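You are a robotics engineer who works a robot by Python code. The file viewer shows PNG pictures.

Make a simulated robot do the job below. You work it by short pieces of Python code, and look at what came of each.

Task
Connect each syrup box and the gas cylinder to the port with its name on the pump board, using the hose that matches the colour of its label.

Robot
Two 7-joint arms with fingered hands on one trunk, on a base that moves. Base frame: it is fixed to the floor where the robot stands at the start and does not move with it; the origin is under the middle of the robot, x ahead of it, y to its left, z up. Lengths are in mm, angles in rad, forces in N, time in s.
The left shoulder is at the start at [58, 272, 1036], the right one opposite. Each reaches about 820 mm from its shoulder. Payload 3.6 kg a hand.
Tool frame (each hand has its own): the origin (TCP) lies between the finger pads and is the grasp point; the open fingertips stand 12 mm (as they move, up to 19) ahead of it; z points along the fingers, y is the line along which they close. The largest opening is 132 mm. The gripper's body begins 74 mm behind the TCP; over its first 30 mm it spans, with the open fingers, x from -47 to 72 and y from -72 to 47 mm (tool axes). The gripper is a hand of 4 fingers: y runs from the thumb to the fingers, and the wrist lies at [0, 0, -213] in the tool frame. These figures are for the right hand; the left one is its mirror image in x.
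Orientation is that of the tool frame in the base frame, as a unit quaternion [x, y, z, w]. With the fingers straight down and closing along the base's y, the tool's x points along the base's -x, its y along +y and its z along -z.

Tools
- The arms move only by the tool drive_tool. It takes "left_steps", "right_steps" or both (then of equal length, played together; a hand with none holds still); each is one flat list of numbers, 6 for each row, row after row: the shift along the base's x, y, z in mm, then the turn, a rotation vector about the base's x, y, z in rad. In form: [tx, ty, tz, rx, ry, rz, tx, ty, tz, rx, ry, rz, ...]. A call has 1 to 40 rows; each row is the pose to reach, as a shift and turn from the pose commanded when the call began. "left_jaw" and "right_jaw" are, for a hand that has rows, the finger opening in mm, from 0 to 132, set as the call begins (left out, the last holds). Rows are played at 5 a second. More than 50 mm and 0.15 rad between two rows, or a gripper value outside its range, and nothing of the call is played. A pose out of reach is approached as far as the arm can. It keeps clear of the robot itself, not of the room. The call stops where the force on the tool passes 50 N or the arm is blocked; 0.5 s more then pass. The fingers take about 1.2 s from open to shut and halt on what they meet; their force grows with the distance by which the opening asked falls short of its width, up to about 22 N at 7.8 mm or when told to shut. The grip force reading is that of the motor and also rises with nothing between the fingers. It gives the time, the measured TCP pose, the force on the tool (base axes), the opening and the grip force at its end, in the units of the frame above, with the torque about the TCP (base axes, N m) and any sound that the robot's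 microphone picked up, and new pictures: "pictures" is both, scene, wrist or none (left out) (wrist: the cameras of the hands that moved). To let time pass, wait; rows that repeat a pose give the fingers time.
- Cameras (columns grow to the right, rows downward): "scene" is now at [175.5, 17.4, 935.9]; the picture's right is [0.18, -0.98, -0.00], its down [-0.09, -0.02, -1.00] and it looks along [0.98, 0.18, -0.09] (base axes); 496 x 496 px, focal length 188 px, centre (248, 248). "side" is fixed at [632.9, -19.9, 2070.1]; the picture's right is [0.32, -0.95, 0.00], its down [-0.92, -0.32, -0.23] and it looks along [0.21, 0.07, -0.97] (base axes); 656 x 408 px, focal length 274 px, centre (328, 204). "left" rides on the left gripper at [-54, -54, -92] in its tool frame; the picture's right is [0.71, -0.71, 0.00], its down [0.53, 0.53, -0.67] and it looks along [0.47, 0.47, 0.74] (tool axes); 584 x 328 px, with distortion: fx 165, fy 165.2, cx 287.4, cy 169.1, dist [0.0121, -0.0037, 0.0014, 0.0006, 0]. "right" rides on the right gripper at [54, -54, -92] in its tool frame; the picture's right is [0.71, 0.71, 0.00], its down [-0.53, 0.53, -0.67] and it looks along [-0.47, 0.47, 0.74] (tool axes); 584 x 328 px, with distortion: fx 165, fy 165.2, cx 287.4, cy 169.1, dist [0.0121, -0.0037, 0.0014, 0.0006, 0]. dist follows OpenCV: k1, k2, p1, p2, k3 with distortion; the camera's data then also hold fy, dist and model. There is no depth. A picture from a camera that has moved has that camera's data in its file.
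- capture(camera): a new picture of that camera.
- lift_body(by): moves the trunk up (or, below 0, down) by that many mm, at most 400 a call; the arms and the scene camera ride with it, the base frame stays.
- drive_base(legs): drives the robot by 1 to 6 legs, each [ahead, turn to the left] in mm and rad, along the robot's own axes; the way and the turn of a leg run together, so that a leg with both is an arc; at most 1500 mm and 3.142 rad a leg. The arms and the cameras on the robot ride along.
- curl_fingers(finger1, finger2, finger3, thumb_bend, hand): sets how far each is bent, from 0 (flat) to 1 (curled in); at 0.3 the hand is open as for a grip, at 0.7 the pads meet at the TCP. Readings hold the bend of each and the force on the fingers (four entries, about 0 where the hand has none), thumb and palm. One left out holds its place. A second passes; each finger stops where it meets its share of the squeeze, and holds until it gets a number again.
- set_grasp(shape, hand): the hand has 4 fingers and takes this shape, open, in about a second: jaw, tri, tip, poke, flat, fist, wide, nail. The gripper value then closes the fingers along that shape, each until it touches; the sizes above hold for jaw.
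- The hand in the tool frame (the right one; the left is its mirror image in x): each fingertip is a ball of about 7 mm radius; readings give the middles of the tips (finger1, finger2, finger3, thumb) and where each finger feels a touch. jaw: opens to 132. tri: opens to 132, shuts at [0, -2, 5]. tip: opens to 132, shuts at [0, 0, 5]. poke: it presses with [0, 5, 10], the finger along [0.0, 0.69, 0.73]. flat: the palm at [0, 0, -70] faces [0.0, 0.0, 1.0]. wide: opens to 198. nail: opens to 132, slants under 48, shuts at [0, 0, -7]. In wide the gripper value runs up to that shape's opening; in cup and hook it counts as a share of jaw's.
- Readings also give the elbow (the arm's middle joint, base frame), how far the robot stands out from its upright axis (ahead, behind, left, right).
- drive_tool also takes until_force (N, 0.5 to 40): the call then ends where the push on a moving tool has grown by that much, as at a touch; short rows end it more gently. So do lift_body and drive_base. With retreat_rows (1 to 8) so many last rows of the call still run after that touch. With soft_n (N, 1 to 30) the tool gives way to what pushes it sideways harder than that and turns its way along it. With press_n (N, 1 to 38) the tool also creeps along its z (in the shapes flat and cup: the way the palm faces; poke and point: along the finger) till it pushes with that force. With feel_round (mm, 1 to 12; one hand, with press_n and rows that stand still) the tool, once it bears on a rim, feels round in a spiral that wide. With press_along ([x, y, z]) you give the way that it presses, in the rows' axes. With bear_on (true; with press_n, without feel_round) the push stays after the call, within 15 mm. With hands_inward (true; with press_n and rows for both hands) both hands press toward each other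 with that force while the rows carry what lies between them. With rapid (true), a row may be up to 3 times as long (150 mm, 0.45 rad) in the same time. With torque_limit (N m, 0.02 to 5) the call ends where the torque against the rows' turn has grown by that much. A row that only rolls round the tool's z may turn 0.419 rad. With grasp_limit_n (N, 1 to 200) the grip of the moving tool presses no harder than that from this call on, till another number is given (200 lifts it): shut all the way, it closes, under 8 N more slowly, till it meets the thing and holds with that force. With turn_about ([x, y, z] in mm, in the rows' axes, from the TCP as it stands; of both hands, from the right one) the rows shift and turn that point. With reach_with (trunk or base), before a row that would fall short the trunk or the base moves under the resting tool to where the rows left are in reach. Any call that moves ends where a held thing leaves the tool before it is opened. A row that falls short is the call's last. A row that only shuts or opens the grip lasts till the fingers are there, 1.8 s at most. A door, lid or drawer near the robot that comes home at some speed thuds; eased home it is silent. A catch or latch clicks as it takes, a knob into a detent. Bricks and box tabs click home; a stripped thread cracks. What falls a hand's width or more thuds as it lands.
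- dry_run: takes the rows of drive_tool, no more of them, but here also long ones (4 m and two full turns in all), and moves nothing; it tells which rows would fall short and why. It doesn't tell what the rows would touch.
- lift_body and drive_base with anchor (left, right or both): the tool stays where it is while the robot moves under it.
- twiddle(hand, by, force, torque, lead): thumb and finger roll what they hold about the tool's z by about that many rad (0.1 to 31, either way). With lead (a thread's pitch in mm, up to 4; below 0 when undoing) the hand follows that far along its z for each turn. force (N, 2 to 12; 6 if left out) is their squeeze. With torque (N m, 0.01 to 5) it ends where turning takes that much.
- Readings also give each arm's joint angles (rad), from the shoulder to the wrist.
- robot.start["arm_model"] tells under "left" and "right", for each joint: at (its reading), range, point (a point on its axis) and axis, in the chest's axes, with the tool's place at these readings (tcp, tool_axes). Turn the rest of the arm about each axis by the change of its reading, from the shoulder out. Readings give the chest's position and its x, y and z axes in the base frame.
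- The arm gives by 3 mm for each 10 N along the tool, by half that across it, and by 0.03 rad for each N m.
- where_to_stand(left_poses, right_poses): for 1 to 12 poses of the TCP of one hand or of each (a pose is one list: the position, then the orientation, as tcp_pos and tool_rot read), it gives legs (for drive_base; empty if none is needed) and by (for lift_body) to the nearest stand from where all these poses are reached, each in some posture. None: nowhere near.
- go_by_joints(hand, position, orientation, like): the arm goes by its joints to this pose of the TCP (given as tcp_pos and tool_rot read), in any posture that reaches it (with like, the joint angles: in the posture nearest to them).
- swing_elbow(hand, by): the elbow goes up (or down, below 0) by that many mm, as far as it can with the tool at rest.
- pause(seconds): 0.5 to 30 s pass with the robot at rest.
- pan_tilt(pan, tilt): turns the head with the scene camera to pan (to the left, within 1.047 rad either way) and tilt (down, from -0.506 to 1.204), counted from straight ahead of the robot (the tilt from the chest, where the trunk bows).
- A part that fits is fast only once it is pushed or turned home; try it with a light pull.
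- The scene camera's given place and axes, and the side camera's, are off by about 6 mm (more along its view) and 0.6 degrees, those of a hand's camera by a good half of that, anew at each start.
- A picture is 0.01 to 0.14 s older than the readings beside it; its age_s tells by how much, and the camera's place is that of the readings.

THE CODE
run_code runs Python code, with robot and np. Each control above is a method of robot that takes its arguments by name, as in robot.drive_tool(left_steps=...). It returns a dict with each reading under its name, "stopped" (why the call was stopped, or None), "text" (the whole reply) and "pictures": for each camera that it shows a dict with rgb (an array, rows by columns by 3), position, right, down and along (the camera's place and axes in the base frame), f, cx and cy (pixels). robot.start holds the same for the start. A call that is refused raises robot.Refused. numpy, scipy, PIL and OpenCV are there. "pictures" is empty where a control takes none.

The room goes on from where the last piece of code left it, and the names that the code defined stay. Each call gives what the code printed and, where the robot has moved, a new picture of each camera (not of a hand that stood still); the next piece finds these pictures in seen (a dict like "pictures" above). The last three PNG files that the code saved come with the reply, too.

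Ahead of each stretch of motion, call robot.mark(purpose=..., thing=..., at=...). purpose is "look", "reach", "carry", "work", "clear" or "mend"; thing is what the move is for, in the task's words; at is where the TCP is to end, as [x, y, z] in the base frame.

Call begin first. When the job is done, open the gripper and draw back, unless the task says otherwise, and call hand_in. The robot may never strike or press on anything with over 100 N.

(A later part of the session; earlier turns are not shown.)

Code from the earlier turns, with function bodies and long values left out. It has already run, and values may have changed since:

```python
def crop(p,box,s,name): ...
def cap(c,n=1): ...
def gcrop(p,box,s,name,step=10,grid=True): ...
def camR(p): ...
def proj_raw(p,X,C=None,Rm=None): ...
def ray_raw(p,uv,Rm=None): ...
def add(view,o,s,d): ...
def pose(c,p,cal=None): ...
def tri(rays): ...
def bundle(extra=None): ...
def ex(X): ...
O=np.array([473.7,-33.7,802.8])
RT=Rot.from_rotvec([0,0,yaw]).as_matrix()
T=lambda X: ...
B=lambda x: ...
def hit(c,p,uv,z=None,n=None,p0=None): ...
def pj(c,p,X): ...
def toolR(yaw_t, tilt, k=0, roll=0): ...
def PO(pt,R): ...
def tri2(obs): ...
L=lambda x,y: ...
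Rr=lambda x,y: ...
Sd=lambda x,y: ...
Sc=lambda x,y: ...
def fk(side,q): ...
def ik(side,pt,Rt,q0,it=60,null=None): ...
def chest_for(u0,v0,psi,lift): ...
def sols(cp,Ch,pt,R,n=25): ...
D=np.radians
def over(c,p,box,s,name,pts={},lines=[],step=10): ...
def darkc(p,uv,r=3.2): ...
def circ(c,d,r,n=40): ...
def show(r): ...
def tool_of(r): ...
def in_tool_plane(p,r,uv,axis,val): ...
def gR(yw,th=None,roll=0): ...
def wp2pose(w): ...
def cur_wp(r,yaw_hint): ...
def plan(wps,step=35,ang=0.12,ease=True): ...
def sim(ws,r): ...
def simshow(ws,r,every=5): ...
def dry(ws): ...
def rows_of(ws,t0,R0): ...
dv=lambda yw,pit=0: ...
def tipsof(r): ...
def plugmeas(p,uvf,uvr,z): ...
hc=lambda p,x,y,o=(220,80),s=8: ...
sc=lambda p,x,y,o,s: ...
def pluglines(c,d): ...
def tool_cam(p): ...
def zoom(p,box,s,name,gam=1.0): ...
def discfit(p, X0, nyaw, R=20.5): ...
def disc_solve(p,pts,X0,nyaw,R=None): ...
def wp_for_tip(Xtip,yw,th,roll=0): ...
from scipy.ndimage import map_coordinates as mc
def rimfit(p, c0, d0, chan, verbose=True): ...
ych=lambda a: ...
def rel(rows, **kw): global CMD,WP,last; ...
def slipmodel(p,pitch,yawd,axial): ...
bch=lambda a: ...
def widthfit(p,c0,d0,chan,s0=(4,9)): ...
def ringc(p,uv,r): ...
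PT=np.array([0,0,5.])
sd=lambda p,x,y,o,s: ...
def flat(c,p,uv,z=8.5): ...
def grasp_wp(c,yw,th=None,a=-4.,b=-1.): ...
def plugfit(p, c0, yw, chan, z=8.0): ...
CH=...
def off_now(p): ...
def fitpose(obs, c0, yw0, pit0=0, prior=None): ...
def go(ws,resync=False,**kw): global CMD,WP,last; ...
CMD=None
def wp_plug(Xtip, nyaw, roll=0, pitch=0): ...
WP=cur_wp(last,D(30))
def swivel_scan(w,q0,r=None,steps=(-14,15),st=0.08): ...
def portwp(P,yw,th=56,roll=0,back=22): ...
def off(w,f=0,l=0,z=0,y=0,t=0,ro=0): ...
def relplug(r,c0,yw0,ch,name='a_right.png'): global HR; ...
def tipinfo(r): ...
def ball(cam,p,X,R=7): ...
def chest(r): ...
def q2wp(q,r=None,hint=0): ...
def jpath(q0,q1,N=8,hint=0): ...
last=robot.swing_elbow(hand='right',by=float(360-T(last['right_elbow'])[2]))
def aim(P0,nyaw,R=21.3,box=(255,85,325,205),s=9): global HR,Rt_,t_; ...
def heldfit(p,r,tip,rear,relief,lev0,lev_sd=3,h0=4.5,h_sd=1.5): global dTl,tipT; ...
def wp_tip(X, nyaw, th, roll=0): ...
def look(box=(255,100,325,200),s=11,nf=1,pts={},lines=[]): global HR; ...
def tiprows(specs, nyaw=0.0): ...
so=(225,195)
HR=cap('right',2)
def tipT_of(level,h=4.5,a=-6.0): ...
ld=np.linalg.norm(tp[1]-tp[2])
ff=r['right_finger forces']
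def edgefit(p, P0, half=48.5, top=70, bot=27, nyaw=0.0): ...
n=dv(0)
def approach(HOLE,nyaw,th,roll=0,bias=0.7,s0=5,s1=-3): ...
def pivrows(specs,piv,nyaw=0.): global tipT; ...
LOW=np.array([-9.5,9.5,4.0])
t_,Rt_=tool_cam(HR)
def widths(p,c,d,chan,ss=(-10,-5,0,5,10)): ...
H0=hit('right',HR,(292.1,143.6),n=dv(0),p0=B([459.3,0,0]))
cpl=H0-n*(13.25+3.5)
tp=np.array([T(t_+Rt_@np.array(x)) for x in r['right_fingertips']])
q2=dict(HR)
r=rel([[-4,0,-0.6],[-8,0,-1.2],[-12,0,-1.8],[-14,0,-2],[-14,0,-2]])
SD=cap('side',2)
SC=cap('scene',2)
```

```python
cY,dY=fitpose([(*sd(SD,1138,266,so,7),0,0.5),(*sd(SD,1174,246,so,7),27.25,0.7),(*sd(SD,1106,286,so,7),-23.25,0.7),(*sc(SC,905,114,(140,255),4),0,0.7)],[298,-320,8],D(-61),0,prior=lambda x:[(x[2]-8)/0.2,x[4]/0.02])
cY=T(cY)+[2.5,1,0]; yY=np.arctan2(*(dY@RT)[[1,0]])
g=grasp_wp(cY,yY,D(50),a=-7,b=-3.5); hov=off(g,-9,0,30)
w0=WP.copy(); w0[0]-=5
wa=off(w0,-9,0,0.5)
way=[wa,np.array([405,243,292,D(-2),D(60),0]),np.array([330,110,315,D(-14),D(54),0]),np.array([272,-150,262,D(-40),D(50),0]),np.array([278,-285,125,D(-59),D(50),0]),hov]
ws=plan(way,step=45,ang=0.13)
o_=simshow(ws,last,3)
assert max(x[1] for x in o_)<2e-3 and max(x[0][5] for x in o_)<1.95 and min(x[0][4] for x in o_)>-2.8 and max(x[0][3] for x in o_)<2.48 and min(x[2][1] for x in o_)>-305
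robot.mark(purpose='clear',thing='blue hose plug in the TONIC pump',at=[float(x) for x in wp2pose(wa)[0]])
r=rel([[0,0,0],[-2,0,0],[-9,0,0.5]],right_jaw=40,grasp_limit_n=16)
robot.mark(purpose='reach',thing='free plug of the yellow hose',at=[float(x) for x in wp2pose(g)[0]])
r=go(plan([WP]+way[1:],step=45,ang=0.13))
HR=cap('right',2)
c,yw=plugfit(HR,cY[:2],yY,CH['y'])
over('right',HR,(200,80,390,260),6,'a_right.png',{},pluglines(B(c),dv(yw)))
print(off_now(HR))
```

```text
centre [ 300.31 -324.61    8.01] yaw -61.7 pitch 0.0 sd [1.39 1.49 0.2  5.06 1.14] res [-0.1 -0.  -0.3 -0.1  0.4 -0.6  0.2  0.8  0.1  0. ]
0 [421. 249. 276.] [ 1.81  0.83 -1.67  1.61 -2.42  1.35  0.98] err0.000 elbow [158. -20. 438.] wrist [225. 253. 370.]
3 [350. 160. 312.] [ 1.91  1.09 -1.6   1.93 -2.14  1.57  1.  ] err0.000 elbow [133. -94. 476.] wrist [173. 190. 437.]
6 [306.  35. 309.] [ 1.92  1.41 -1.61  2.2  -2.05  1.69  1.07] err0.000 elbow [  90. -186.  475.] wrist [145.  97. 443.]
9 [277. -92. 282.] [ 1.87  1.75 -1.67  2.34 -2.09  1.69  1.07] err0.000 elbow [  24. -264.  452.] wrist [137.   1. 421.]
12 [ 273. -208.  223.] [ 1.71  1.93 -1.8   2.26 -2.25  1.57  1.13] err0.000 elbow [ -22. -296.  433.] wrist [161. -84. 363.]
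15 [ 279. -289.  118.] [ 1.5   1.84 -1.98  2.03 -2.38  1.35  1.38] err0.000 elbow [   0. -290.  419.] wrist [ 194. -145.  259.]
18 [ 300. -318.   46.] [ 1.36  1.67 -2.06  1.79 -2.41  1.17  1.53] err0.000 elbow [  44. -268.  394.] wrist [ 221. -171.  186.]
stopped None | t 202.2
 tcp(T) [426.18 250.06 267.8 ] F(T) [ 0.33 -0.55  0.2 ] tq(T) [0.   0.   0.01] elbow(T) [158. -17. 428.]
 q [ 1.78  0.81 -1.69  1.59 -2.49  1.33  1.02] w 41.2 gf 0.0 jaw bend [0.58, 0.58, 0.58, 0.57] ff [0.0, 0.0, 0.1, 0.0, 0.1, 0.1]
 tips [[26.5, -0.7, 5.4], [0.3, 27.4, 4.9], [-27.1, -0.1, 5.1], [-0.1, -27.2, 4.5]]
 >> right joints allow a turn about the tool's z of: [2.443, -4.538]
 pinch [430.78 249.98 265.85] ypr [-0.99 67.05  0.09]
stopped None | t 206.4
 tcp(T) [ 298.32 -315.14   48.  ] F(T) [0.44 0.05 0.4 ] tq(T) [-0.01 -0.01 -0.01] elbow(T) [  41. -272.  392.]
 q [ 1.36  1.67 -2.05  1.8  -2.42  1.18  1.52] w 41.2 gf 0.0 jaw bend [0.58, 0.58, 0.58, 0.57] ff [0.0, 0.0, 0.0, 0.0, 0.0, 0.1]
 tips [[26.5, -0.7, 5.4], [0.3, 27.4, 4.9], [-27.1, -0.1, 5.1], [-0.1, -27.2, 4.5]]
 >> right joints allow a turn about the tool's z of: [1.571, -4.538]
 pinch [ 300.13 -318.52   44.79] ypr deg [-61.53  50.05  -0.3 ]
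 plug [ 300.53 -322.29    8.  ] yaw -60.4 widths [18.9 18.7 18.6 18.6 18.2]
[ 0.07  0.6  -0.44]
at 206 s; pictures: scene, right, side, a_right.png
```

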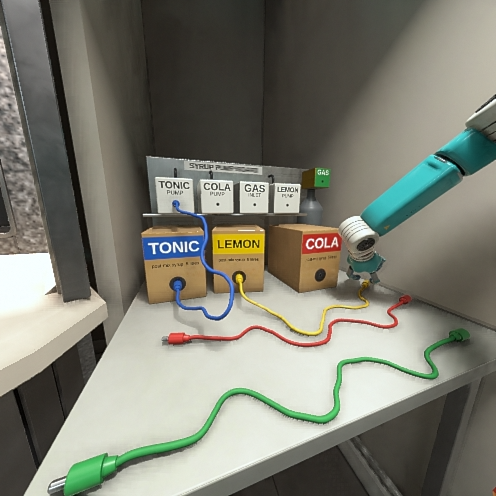

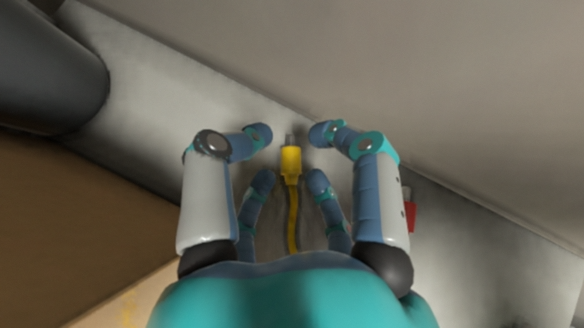

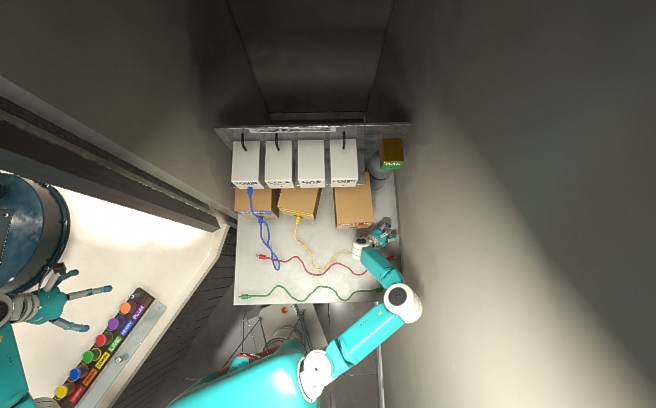

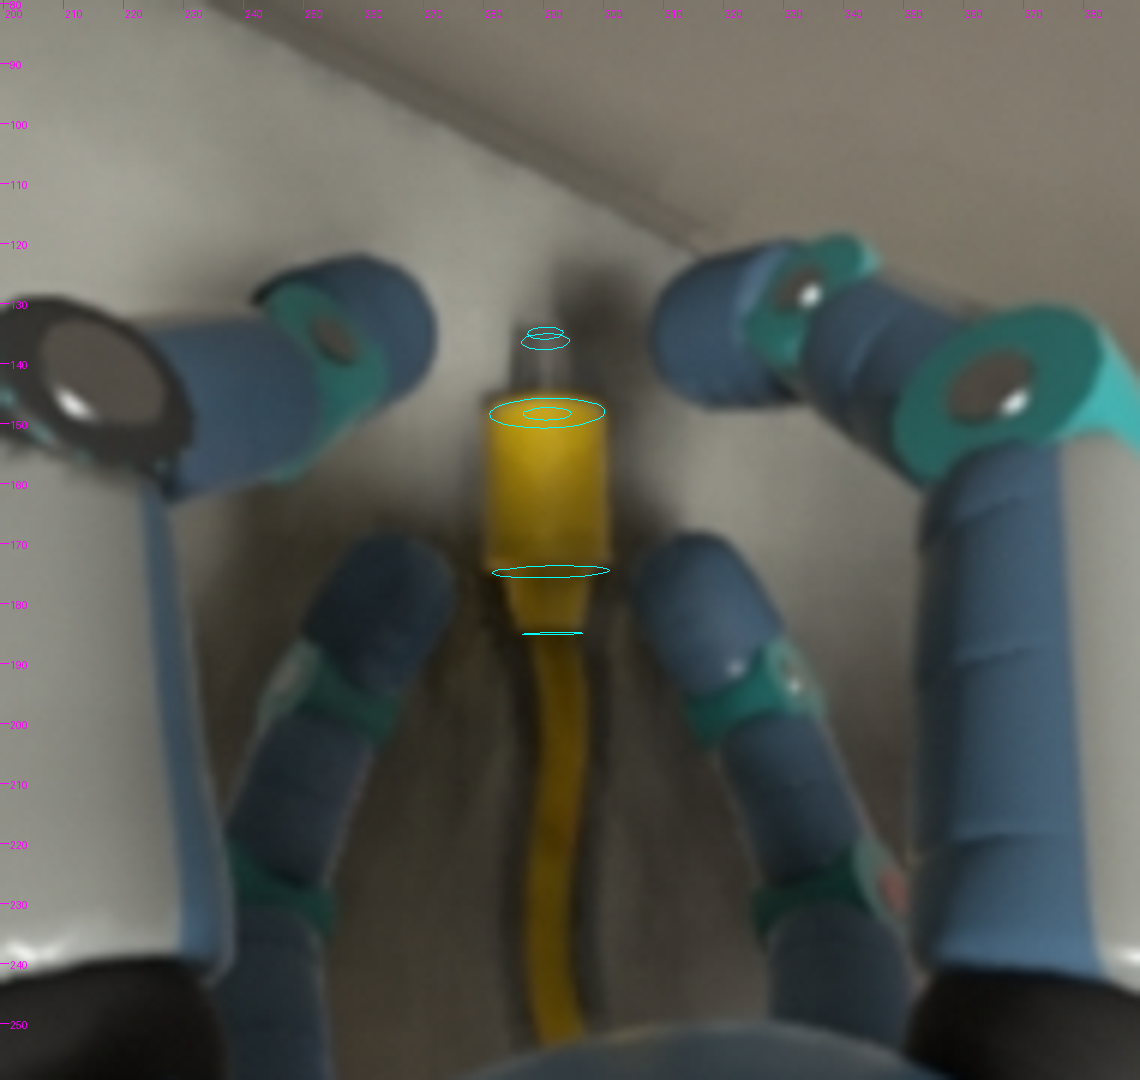

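```python
cc=c+off_now(HR)*np.array([1,1,0])
g=grasp_wp(cc,yw,D(51),a=-6,b=-3.5); print(g)
r=go(plan([WP,off(g,0,0,11)],step=10,ease=False))
r=go([off(g,0,0,z) for z in (8,6,4.5,3,2,1,0,-1,-2)],until_force=2.5)
w0=WP.copy(); w0[[0,1,3,4,5]]=g[[0,1,3,4,5]]
r=go([off(w0,0,0,-1.5),off(w0,0,0,-3)])
assert r['right_finger forces'][1]>1 and r['right_finger forces'][2]>1
wg=off(w0,0,0,-4.5)
r=go([wg]*7,right_jaw=7,grasp_limit_n=16); tipinfo(r)
look(box=(255,110,325,210),s=10)
```

```text
[ 302.2  -324.52   15.92   -1.05    0.89    0.  ]
stopped None | t 207.5
 tcp(T) [ 299.51 -320.81   30.4 ] F(T) [-0.31  0.33  0.1 ] tq(T) [-0.02 -0.    0.04] elbow(T) [  50. -265.  384.]
 q [ 1.31  1.64 -2.06  1.76 -2.47  1.14  1.57] w 41.2 gf 0.1 jaw bend [0.58, 0.58, 0.58, 0.57] ff [0.0, 0.0, 0.0, 0.1, 0.1, 0.0]
 tips [[26.5, -0.7, 5.4], [0.3, 27.4, 4.9], [-27.1, -0.1, 5.1], [-0.1, -27.2, 4.5]]
 >> right joints allow a turn about the tool's z of: [1.396, -4.712]
 pinch [ 301.43 -324.19   27.25] ypr deg [-60.43  50.96  -0.09]
stopped stopped in row 6 (right hand): the force on the tool changed by as much as was asked; the commanded pose now lies on the row's line, as far along as the tool got | t 209.3
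 tcp(T) [ 299.15 -319.5    21.9 ] F(T) [-0.35 -0.08  3.  ] tq(T) [-0.02  0.01  0.04] elbow(T) [  52. -265.  381.]
 q [ 1.28  1.62 -2.06  1.74 -2.47  1.13  1.59] w 40.3 gf 0.0 jaw bend [0.58, 0.59, 0.59, 0.57] ff [0.0, 1.4, 1.6, 0.0, 0.0, 0.0]
 tips [[26.5, -0.7, 5.4], [0.2, 26.0, 5.4], [-25.6, 0.2, 5.7], [-0.1, -27.2, 4.5]]
 >> right_touch: [-, [-3.8, 31.3, 9.5], [-31.4, 3.4, 9.6], -]
 >> right joints allow a turn about the tool's z of: [1.396, -4.712]
 >> stopped in row 6 (right hand): the force on the tool changed by as much as was asked; the commanded pose now lies on the row's line, as far along as the tool got
 pinch [ 301.07 -322.88   18.75] ypr deg [-60.23  50.96  -0.06]
stopped None | t 210.2
 tcp(T) [ 301.85 -320.83   22.5 ] F(T) [-0.76  1.67  5.4 ] tq(T) [ 0.09  0.05 -0.01] elbow(T) [  55. -264.  378.]
 q [ 1.28  1.61 -2.06  1.74 -2.47  1.12  1.59] w 40.6 gf 0.1 jaw bend [0.58, 0.59, 0.59, 0.57] ff [0.1, 3.4, 2.6, 0.1, 0.1, 0.0]
 tips [[26.5, -0.7, 5.4], [-0.6, 25.8, 4.9], [-25.7, 0.0, 5.2], [-0.1, -27.2, 4.5]]
 >> right_touch: [-, [-4.3, 30.2, 8.9], [-30.9, 4.1, 9.6], -]
 >> right joints allow a turn about the tool's z of: [1.396, -4.712]
 pinch [ 303.77 -324.2    19.34] ypr deg [-60.53  50.86   0.09]
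stopped None | t 211.7
 tcp(T) [ 301.71 -322.38   17.6 ] F(T) [ 0.6  -0.97  3.5 ] tq(T) [ 0.08 -0.05  0.01] elbow(T) [  56. -262.  381.]
 q [ 1.27  1.61 -2.06  1.73 -2.48  1.11  1.6 ] w 23.5 gf 16.4 jaw bend [0.72, 0.64, 0.63, 0.65] ff [8.9, 16.7, 21.9, 0.0, 0.1, 0.0]
 tips [[6.9, -0.7, -1.2], [0.6, 18.0, 4.6], [-19.0, 0.8, 3.9], [-0.5, -7.1, -0.5]]
 >> right_mean force: [-0.09, 0.2, 3.4]
 >> right_touch: [[3.8, 1.2, 5.4], [-2.2, 15.2, 4.2], [-15.9, 2.8, 3.6], -]
 >> right joints allow a turn about the tool's z of: [1.396, -4.712]
 pinch [ 303.63 -325.75   14.45] ypr deg [-60.4   51.     0.15]
 tips x',y',z [[5.4, 4.4, -1.2], [-12.3, 13.2, 4.6], [-14.0, -12.9, 3.9], [4.7, -5.4, -0.5]] lower dist 26.1
at 212 s; pictures: scene, right, side, a_right.png
```

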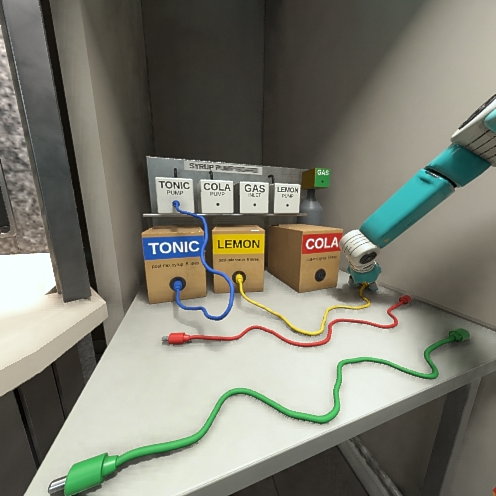

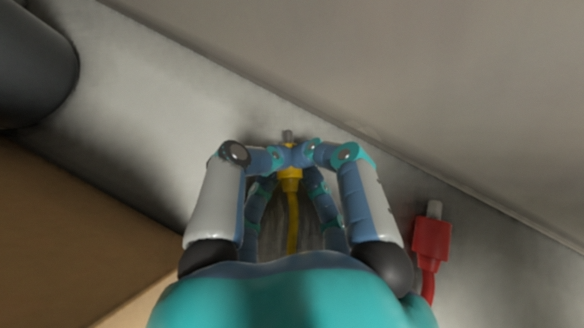

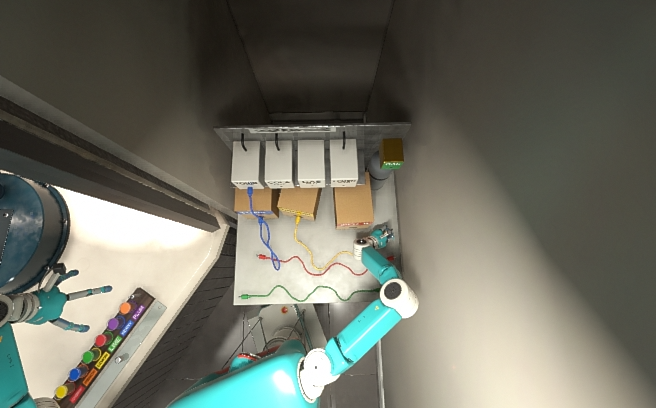

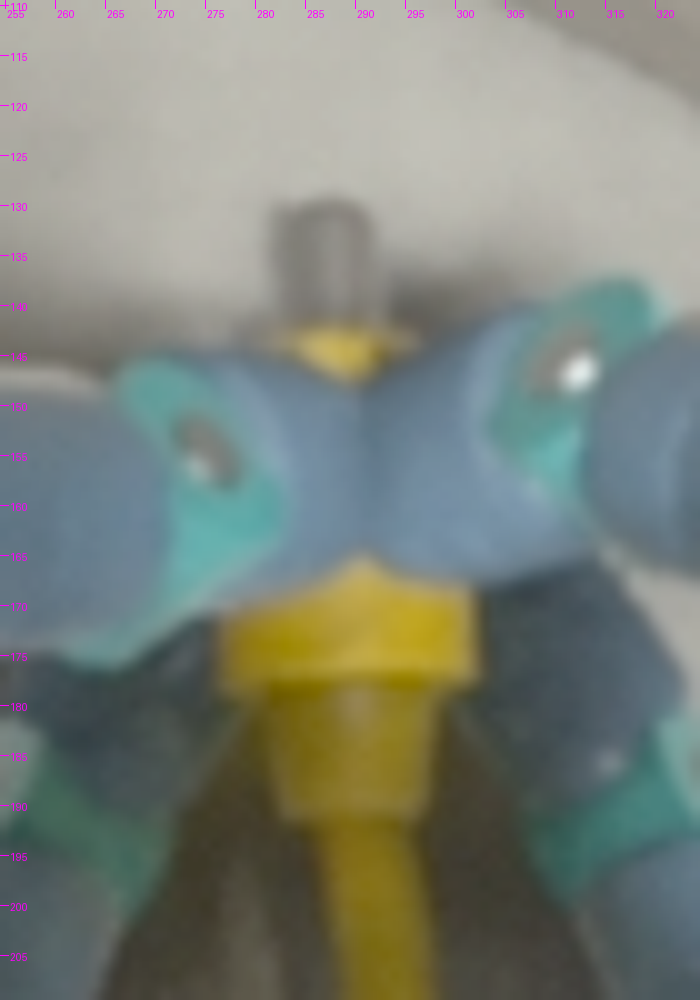

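```python
HL=HR
PH=np.array([459.3,-111.6,257.5])
tipT,dTl=tipT_of(56,h=3,a=-7); OFF=np.zeros(3)
wpre=wp_tip(B(PH+[-14,0,4]),0,D(57)); print(wpre)
way=[off(wg,0,0,12),np.array([297,-315,70,D(-58),D(51),0]),np.array([280,-285,190,D(-45),D(53),0]),np.array([305,-200,280,D(-20),D(56),0]),np.array([375,-128,285,D(-3),D(57),0]),wpre]
ws=plan(way,step=36,ang=0.11)
o_=simshow(ws,last,3)
assert max(x[1] for x in o_)<2e-3 and max(x[0][5] for x in o_)<1.95 and min(x[0][4] for x in o_)>-2.8 and max(x[0][3] for x in o_)<2.48 and min(x[2][1] for x in o_)>-310
robot.mark(purpose='carry',thing='yellow hose plug to the LEMON pump port',at=[float(x) for x in wp2pose(wpre)[0]])
r=go([off(wg,0,0,1),off(wg,0,0,4),off(wg,0,0,12)]); tipinfo(r)
tp=np.array(r['right_fingertips']); ld=np.linalg.norm(tp[1]-tp[2]); ff=r['right_finger forces']
assert 24<ld<32 and ff[1]>5 and ff[2]>5
r=go(ws); tipinfo(r)
look(box=(245,90,335,210),s=9)
```

```text
[ 419.46 -111.6   268.93    0.      0.99    0.  ]
0 [ 301. -322.   39.] [ 1.33  1.66 -2.05  1.79 -2.46  1.15  1.54] err0.000 elbow [  42. -270.  388.] wrist [ 216. -175.  176.]
3 [ 286. -301.  136.] [ 1.51  1.94 -1.97  2.05 -2.46  1.26  1.25] err0.000 elbow [ -27. -301.  420.] wrist [ 181. -166.  271.]
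6 [ 283. -264.  227.] [ 1.65  2.14 -1.8   2.23 -2.4   1.27  0.89] err0.000 elbow [ -86. -318.  424.] wrist [ 144. -156.  355.]
9 [ 304. -202.  280.] [ 1.73  2.16 -1.69  2.26 -2.29  1.15  0.61] err0.000 elbow [ -91. -319.  423.] wrist [ 135. -139.  402.]
12 [ 366. -134.  285.] [ 1.74  1.99 -1.7   2.11 -2.24  0.91  0.46] err0.000 elbow [ -40. -303.  431.] wrist [ 183. -121.  404.]
15 [ 419. -112.  269.] [ 1.7   1.82 -1.74  1.91 -2.24  0.78  0.43] err0.000 elbow [   6. -280.  433.] wrist [ 237. -112.  388.]
Traceback (most recent call last):
  File "code128", line 8, in <module>
    assert max(x[1] for x in o_)<2e-3 and max(x[0][5] for x in o_)<1.95 and min(x[0][4] for x in o_)>-2.8 and max(x[0][3] for x in o_)<2.48 and min(x[2][1] for x in o_)>-310
           ^^^^^^^^^^^^^^^^^^^^^^^^^^^^^^^^^^^^^^^^^^^^^^^^^^^^^^^^^^^^^^^^^^^^^^^^^^^^^^^^^^^^^^^^^^^^^^^^^^^^^^^^^^^^^^^^^^^^^^^^^^^^^^^^^^^^^^^^^^^^^^^^^^^^^^^^^^^^^^^^^^
AssertionError
at 212 s; pictures: none, as the robot has not moved
```

```python
way=[off(wg,0,0,12),np.array([303,-318,70,D(-60),D(50),0]),np.array([318,-295,190,D(-54),D(48),0]),np.array([358,-215,272,D(-34),D(51),0]),np.array([398,-135,282,D(-8),D(56),0]),wpre]
ws=plan(way,step=36,ang=0.11)
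o_=simshow(ws,last,3)
assert max(x[1] for x in o_)<2e-3 and max(x[0][5] for x in o_)<1.95 and min(x[0][4] for x in o_)>-2.8 and max(x[0][3] for x in o_)<2.48 and min(x[2][1] for x in o_)>-310
robot.mark(purpose='carry',thing='yellow hose plug to the LEMON pump port',at=[float(x) for x in wp2pose(wpre)[0]])
r=go([off(wg,0,0,1),off(wg,0,0,4),off(wg,0,0,12)]); tipinfo(r)
tp=np.array(r['right_fingertips']); ld=np.linalg.norm(tp[1]-tp[2]); ff=r['right_finger forces']
assert 24<ld<32 and ff[1]>5 and ff[2]>5
r=go(ws); tipinfo(r)
look(box=(245,90,335,210),s=9)
```

```text
0 [ 302. -323.   40.] [ 1.33  1.66 -2.05  1.78 -2.44  1.15  1.53] err0.000 elbow [  43. -269.  388.] wrist [ 219. -176.  178.]
3 [ 310. -307.  143.] [ 1.55  1.86 -1.94  1.9  -2.3   1.28  1.19] err0.000 elbow [  -5. -291.  420.] wrist [ 222. -169.  287.]
6 [ 333. -266.  234.] [ 1.71  1.92 -1.8   1.94 -2.2   1.36  0.88] err0.000 elbow [ -21. -295.  430.] wrist [ 221. -146.  378.]
9 [ 366. -199.  275.] [ 1.78  1.89 -1.74  1.98 -2.2   1.25  0.68] err0.000 elbow [ -13. -290.  435.] wrist [ 216. -115.  410.]
12 [ 392. -144.  282.] [ 1.77  1.88 -1.74  1.99 -2.23  1.    0.53] err0.000 elbow [ -10. -288.  435.] wrist [ 216. -110.  405.]
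15 [ 419. -112.  269.] [ 1.73  1.82 -1.77  1.91 -2.24  0.77  0.43] err0.000 elbow [   6. -280.  434.] wrist [ 237. -112.  388.]
stopped None | t 212.8
 tcp(T) [ 301.3  -323.18   28.7 ] F(T) [-0.14 -0.37 -0.9 ] tq(T) [-0.06  0.   -0.01] elbow(T) [  46. -266.  383.]
 q [ 1.29  1.63 -2.05  1.75 -2.47  1.13  1.57] w 23.9 gf 15.7 jaw bend [0.72, 0.64, 0.63, 0.65] ff [8.5, 16.2, 18.7, 0.0, 0.0, 0.0]
 tips [[6.9, -0.7, -1.2], [0.6, 18.0, 4.6], [-19.0, 0.8, 3.9], [-0.5, -7.1, -0.5]]
 >> right_touch: [[4.3, 0.2, 3.9], [-2.4, 14.5, 4.1], [-15.5, 2.5, 4.1], -]
 >> right joints allow a turn about the tool's z of: [1.396, -4.712]
 pinch [ 303.22 -326.56   25.55] ypr deg [-60.3   51.    -0.02]
 tips x',y',z [[5.4, 4.4, -1.2], [-12.3, 13.2, 4.6], [-14.0, -12.9, 3.9], [4.7, -5.4, -0.5]] lower dist 26.1
stopped None | t 216.4
 tcp(T) [ 416.57 -112.35  270.5 ] F(T) [ 0.41  0.81 -0.7 ] tq(T) [ 0.   -0.02  0.02] elbow(T) [   5. -281.  435.]
 q [ 1.67  1.83 -1.71  1.91 -2.24  0.76  0.42] w 23.9 gf 16.0 jaw bend [0.73, 0.64, 0.62, 0.65] ff [0.0, 17.0, 19.0, 0.0, 0.0, 0.0]
 tips [[6.5, 0.3, -1.0], [0.4, 17.6, 3.5], [-19.8, -0.8, 5.0], [-0.5, -7.1, -0.5]]
 >> right_touch: [-, [-2.2, 13.1, 4.0], [-17.0, 1.2, 4.2], -]
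 >> right joints allow a turn about the tool's z of: [2.618, -3.316]
 pinch [ 420.77 -112.33  267.78] ypr deg [ 0.28 57.03  0.01]
 tips x',y',z [[4.4, 4.8, -1.0], [-12.2, 12.7, 3.5], [-13.4, -14.6, 5.0], [4.7, -5.4, -0.5]] lower dist 27.4
at 217 s; pictures: scene, right, side, a_right.png
```

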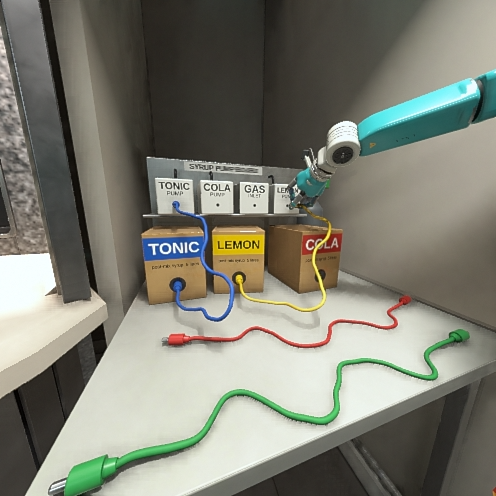

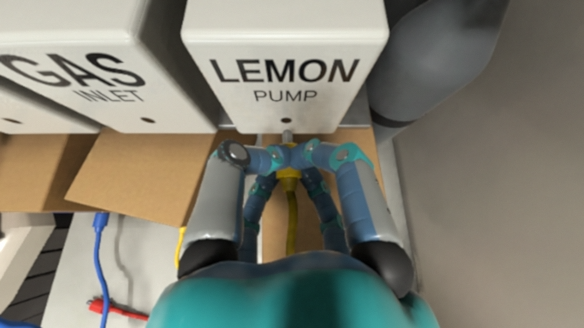

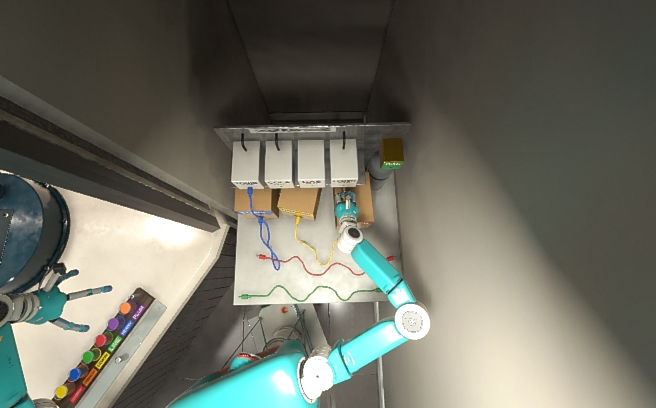

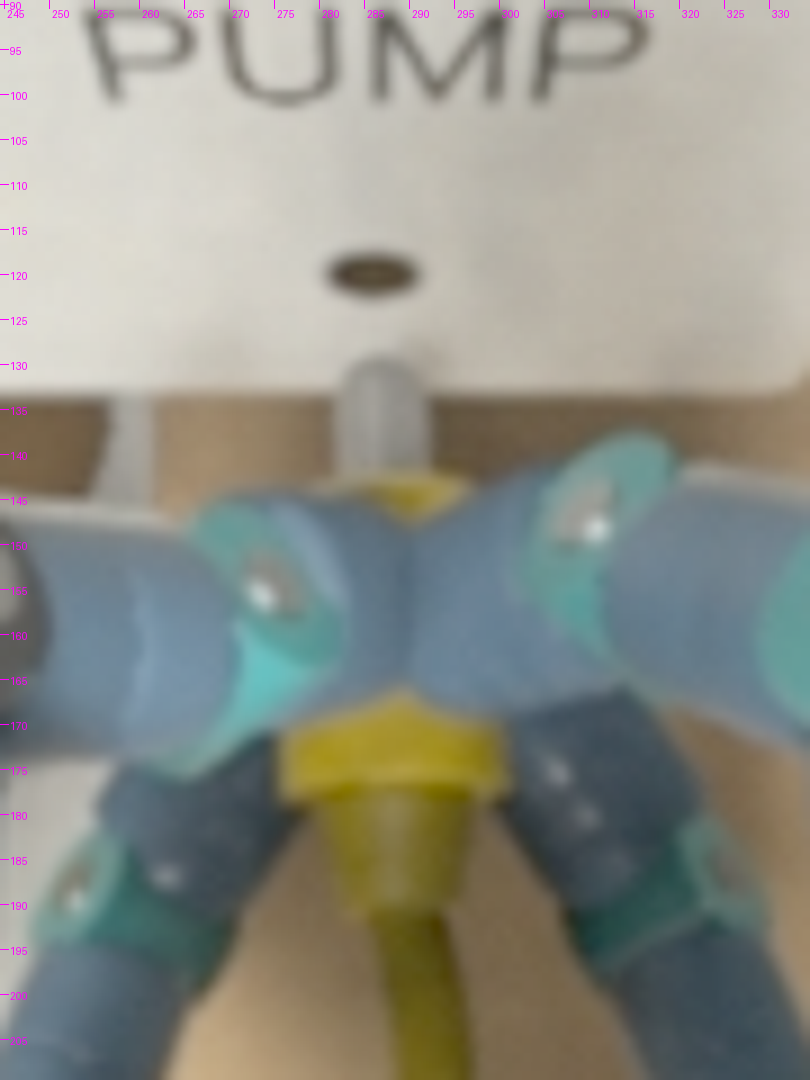

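```python
uvh,dia=darkc(HR,(286.4,120.5),6.5); print(uvh,dia)
def holefit(p,uvh,u0,half=49.7,zs=np.linspace(15,55,6),nyaw=0.):
    # slide the hole along its ray until the face's side edges are `half` from it
    g=p['rgb'].astype(float).mean(2); l_=dv(nyaw+np.pi/2); up=np.array([0,0,1.]); C,_=pose('right',p)
    X=hit('right',p,uvh,n=dv(nyaw),p0=B([u0,T(C)[1],0]))
    for it in range(2):
        E=[]
        for sg in(1,-1):
            e=[]
            for z in zs:
                ss=np.linspace(-5,5,101); uv=pj('right',p,X+l_*sg*half+up*z+np.outer(ss,l_*sg)); v=mc(g,[uv[:,1]-.5,uv[:,0]-.5],order=1); gr=-np.gradient(v); i=np.argmax(gr)
                w=np.clip(gr-gr[i]*.4,0,None); w[:max(i-20,0)]=0; w[i+20:]=0; e.append((w*ss).sum()/w.sum())
            E.append(np.round(e,1))
        k=half/(half+np.median(E[0])/2+np.median(E[1])/2); X=C+(X-C)*k
    print(' edges',E,'hole',T(X)); return X
H0=holefit(HR,uvh,459.3,zs=np.linspace(-5,50,8))
print('by z',T(hit('right',HR,uvh,z=O[2]+257)))
c1,d1=heldfit(HR,r,(287.3,131.2),(288.9,178.1),(289.7,190.9),53,lev_sd=1.5,h0=3.5,h_sd=1.5)
print('off',off_now(HR))
q2=dict(HR); q2['rgb']=(255*(HR['rgb']/255.)**0.7).astype(np.uint8)
over('right',q2,(255,110,325,200),12,'a_right2.png',{'h':H0},pluglines(c1,d1)+[circ(H0,dv(0),4.25)])
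```

```text
[286.64 120.54] 7.233157704879871
 edges [array([-0. ,  0.1,  0.2,  0.2,  0.3,  0.2,  0.2,  0.3]), array([-0.3, -0.3, -0.2, -0.1, -0.2, -0.2, -0. , -0. ])] hole [ 461.9  -110.41  255.65]
by z [ 461.08 -110.43  257.  ]
 centre [ 420.76 -112.08  261.45] yaw 2.2 pitch 2.4 sd [0.39 0.23 1.08 0.57 1.25] res [-0.1 -0.9  0.3  0.6 -0.3  0.4 -1.3  1.1]
 tipT [ 3.66 -8.02 31.2 ] level 54.68140912397082 pinch a -6.97094119962843 tip(T) [ 447.97 -111.06  262.59]
off [-2.03  2.67 -0.95]
at 217 s; pictures: a_right2.png
```

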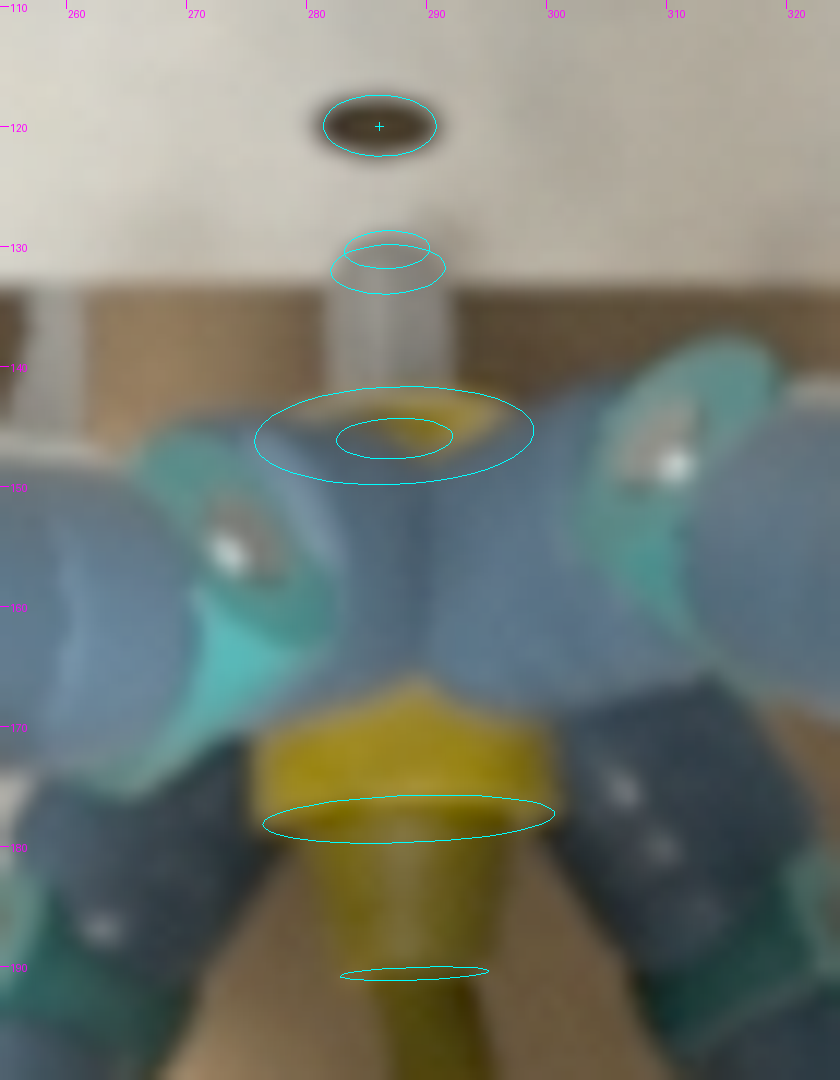

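```python
t_,Rt_=tool_cam(HR)
for nm,p_,nn in (('f1 knuckle',(315.5,138),[0,1,0]),('thumb kn',(271,144.5),[1,0,0]),('f1 mid',(345,143),[0,1,0]),('thumb mid',(232,141),[1,0,0])):
    X=hit('right',HR,p_,n=Rt_@np.array(nn,float),p0=t_); print(nm,Rt_.T@(X-t_),'a',(X-c1)@d1,'up',(X-c1)[2])
HOLE=H0; n=dv(0); OFF=CMD[0]-tool_cam(HR)[0]
wa_=approach(HOLE,D(-0.3),D(56),bias=0.8,s0=4,s1=-2)
robot.mark(purpose='work',thing='yellow hose plug into the LEMON pump port',at=[float(x) for x in wp2pose(wp_tip(HOLE+n*14,0,D(56)))[0]])
r=go(plan([WP,wa_[0]],step=6,ang=0.05,ease=False))
r=go(wa_[1:],until_force=2.5); tipinfo(r)
look(box=(270,120,310,150),s=25)
print([w[:3].round(1) for w in wa_])
```

```text
f1 knuckle [23.51  0.    6.2 ] a 11.025203106509615 up 21.74565889786868
thumb kn [ -0.   -20.07   1.97] a 7.212488225265459 up 22.01030408239285
f1 mid [ 39.93   0.   -17.8 ] a -2.229727958754262 up 44.523798017998615
thumb mid [  0.   -44.44 -20.48] a -0.5562631188454528 up 48.68727819139008
ray [ 1.    0.01 -1.95]
stopped None | t 219.6
 tcp(T) [ 427.45 -109.78  273.1 ] F(T) [-0.41  0.05  0.2 ] tq(T) [-0.02 -0.02  0.02] elbow(T) [  19. -273.  437.]
 q [ 1.68  1.78 -1.7   1.86 -2.21  0.81  0.43] w 23.8 gf 15.8 jaw bend [0.73, 0.64, 0.62, 0.65] ff [0.1, 17.3, 18.0, 0.0, 0.0, 0.1]
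 tips [[6.5, 0.3, -1.0], [0.4, 17.6, 3.5], [-19.8, -0.8, 5.0], [-0.5, -7.1, -0.5]]
 >> right_touch: [-, [-1.8, 13.5, 4.3], [-17.1, 2.2, 4.6], -]
 >> right joints allow a turn about the tool's z of: [2.618, -3.491]
 pinch [ 431.6  -109.9   270.31] ypr deg [-1.91 56.06  0.41]
stopped stopped in row 6 (right hand): the force on the tool changed by as much as was asked; the commanded pose now lies on the row's line, as far along as the tool got | t 221.8
 tcp(T) [ 430.64 -110.97  266.5 ] F(T) [-0.8  -0.13  1.1 ] tq(T) [-0.04 -0.07 -0.02] elbow(T) [  19. -273.  434.]
 q [ 1.66  1.77 -1.71  1.85 -2.23  0.79  0.45] w 24.2 gf 15.6 jaw bend [0.73, 0.64, 0.62, 0.65] ff [0.0, 16.8, 17.8, 0.0, 0.0, 0.1]
 tips [[6.0, -0.5, -2.3], [-0.1, 16.6, 5.3], [-19.8, -0.8, 5.0], [-0.5, -7.1, -0.5]]
 >> right_touch: [-, [-1.6, 14.2, 4.0], [-17.0, 1.9, 3.3], -]
 >> right joints allow a turn about the tool's z of: [2.618, -3.491]
 >> stopped in row 6 (right hand): the force on the tool changed by as much as was asked; the commanded pose now lies on the row's line, as far along as the tool got
 pinch [ 434.78 -111.1   263.7 ] ypr deg [-1.96 56.    0.32]
 tips x',y',z [[4.6, 3.9, -2.3], [-11.8, 11.7, 5.3], [-13.4, -14.6, 5.0], [4.7, -5.4, -0.5]] lower dist 26.3
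[array([ 429.4, -109.8,  271.1]), array([ 430.4, -109.8,  269.2]), array([ 431.4, -109.8,  267.2]), array([ 432.4, -109.8,  265.3]), array([ 433.4, -109.8,  263.3]), array([ 434.4, -109.8,  261.4]), array([ 435.4, -109.8,  259.4])]
at 222 s; pictures: scene, right, side, a_right.png
```

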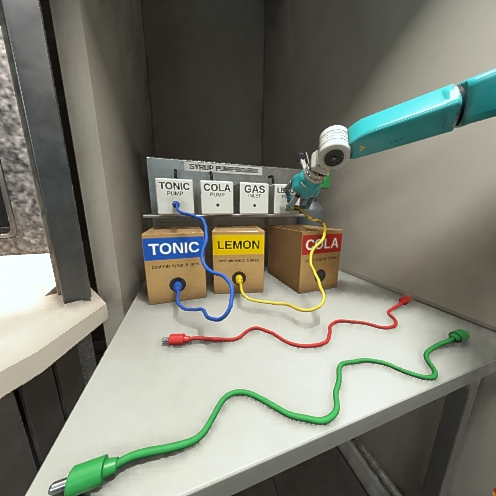

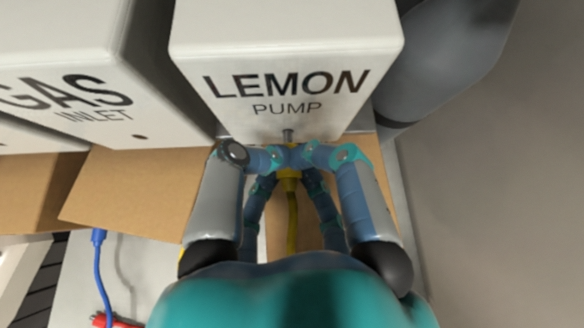

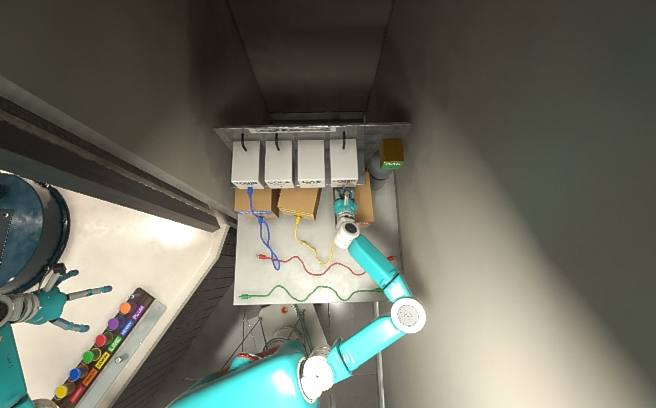

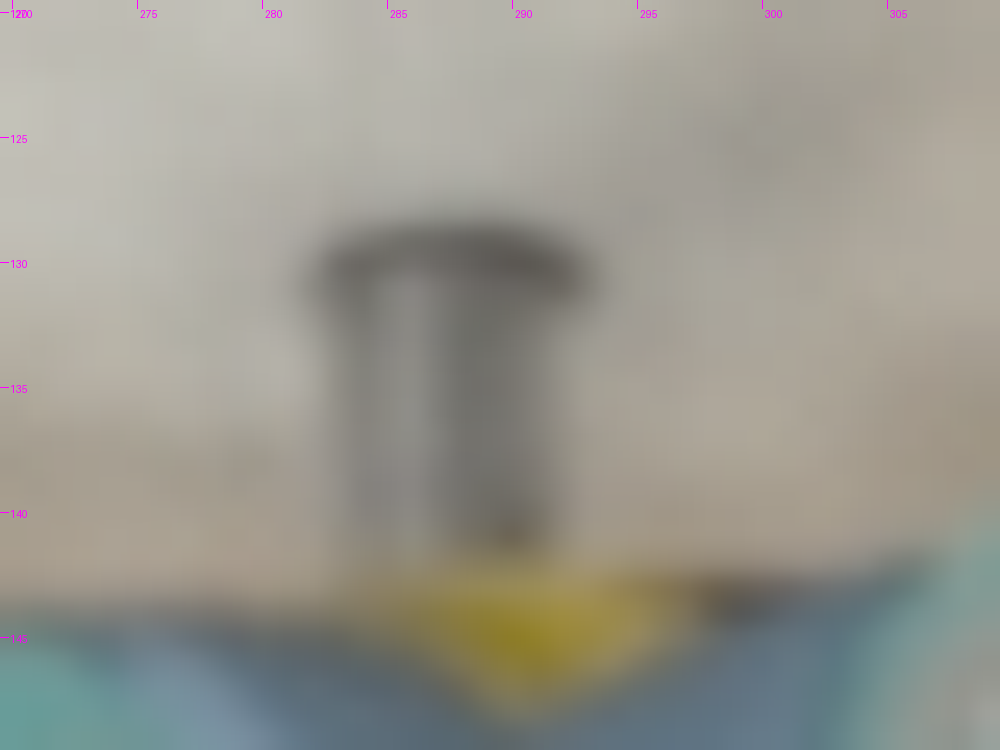

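```python
r=rel([[0,-0.2,0.5],[0,-0.3,1],[0,-0.3,1.3]]+[[0,-0.3,1.5]]*4,press_n=8,press_along=[float(v) for v in n]); tipinfo(r)
look(box=(260,115,320,200),s=12)
```

```text
stopped None | t 223.7
 tcp(T) [ 434.23 -111.35  267.  ] F(T) [-4.58  0.32  0.  ] tq(T) [-0.    0.02 -0.02] elbow(T) [  23. -268.  436.]
 q [ 1.66  1.76 -1.7   1.83 -2.21  0.79  0.43] w 24.2 gf 15.5 jaw bend [0.73, 0.64, 0.63, 0.65] ff [0.1, 16.9, 18.1, 0.0, 0.0, 0.0]
 tips [[6.0, -0.5, -2.3], [-0.5, 17.4, 4.0], [-20.0, 0.1, 4.9], [-0.5, -7.1, -0.5]]
 >> right_mean force: [-4.45, -1.54, -0.06]
 >> right_touch: [-, [-1.9, 15.0, 3.8], [-16.9, 1.5, 4.4], -]
 >> right joints allow a turn about the tool's z of: [2.618, -3.491]
 pinch [ 438.37 -111.47  264.19] ypr [-1.91 55.86  0.36]
 tips x',y',z [[4.6, 3.9, -2.3], [-12.7, 12.0, 4.0], [-14.2, -14.1, 4.9], [4.7, -5.4, -0.5]] lower dist 26.1
at 224 s; pictures: scene, right, side, a_right.png
```

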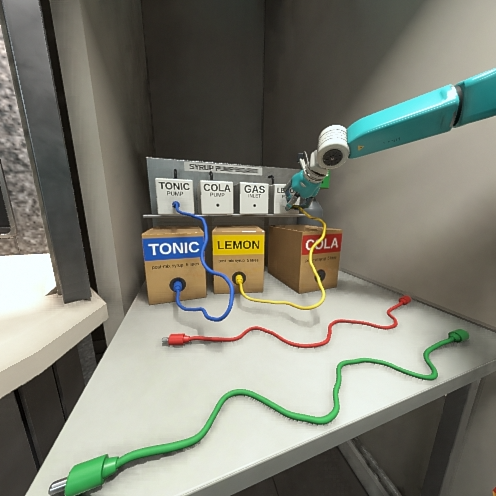

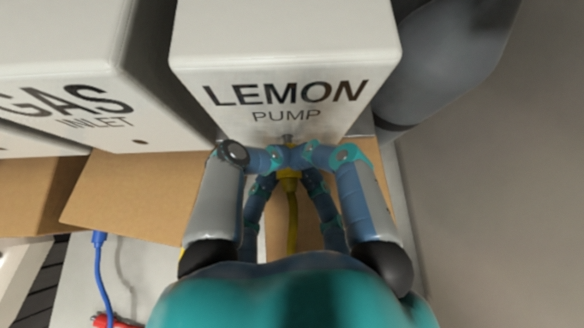

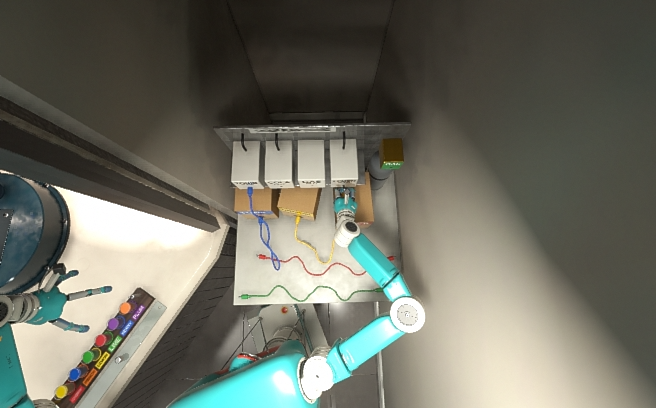

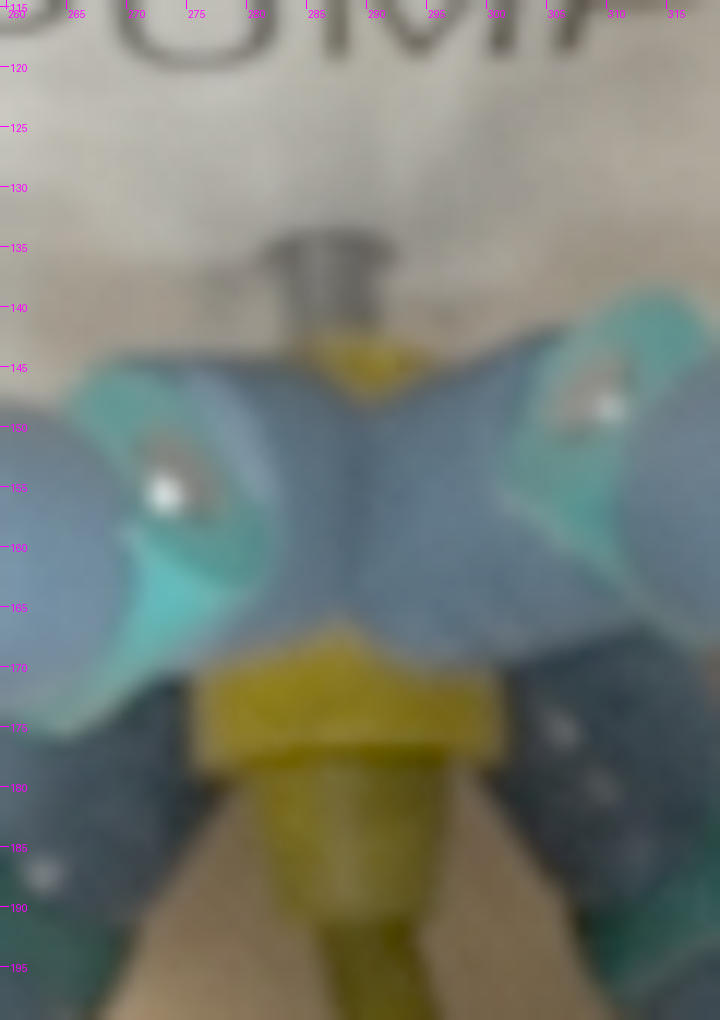

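```python
r=rel(pivrows([(1.5,0,0.3,0),(3,0,0.8,1),(4.5,0,1.3,2),(5,0,1.8,3)]+[(5,0,2,3)]*6,LOW),press_n=16,press_along=[float(v) for v in n],grasp_limit_n=22); tipinfo(r)
look(box=(260,115,320,200),s=12)
```

```text
stopped None | t 226.2
 tcp(T) [ 442.93 -111.49  270.1 ] F(T) [-12.41  -0.08  -1.7 ] tq(T) [-0.02  0.1   0.  ] elbow(T) [  27. -265.  433.]
 q [ 1.63  1.74 -1.7   1.81 -2.28  0.76  0.48] w 24.8 gf 22.2 jaw bend [0.74, 0.65, 0.63, 0.65] ff [0.0, 22.0, 24.8, 0.0, 0.1, 0.0]
 tips [[5.2, 0.3, -2.7], [-0.5, 17.4, 4.0], [-20.0, -0.4, 4.5], [-0.5, -7.1, -0.5]]
 >> right_mean force: [-10.65, -4.03, -2.21]
 >> right_touch: [-, [-1.6, 14.5, 4.3], [-17.2, 1.9, 3.7], -]
 >> right joints allow a turn about the tool's z of: [2.618, -3.665]
 >> heard: snap
 pinch [ 447.18 -111.63  267.47] ypr [-1.93 58.23  0.17]
 tips x',y',z [[3.5, 3.9, -2.7], [-12.7, 12.0, 4.0], [-13.9, -14.4, 4.5], [4.7, -5.4, -0.5]] lower dist 26.4
at 226 s; pictures: scene, right, side, a_right.png
```

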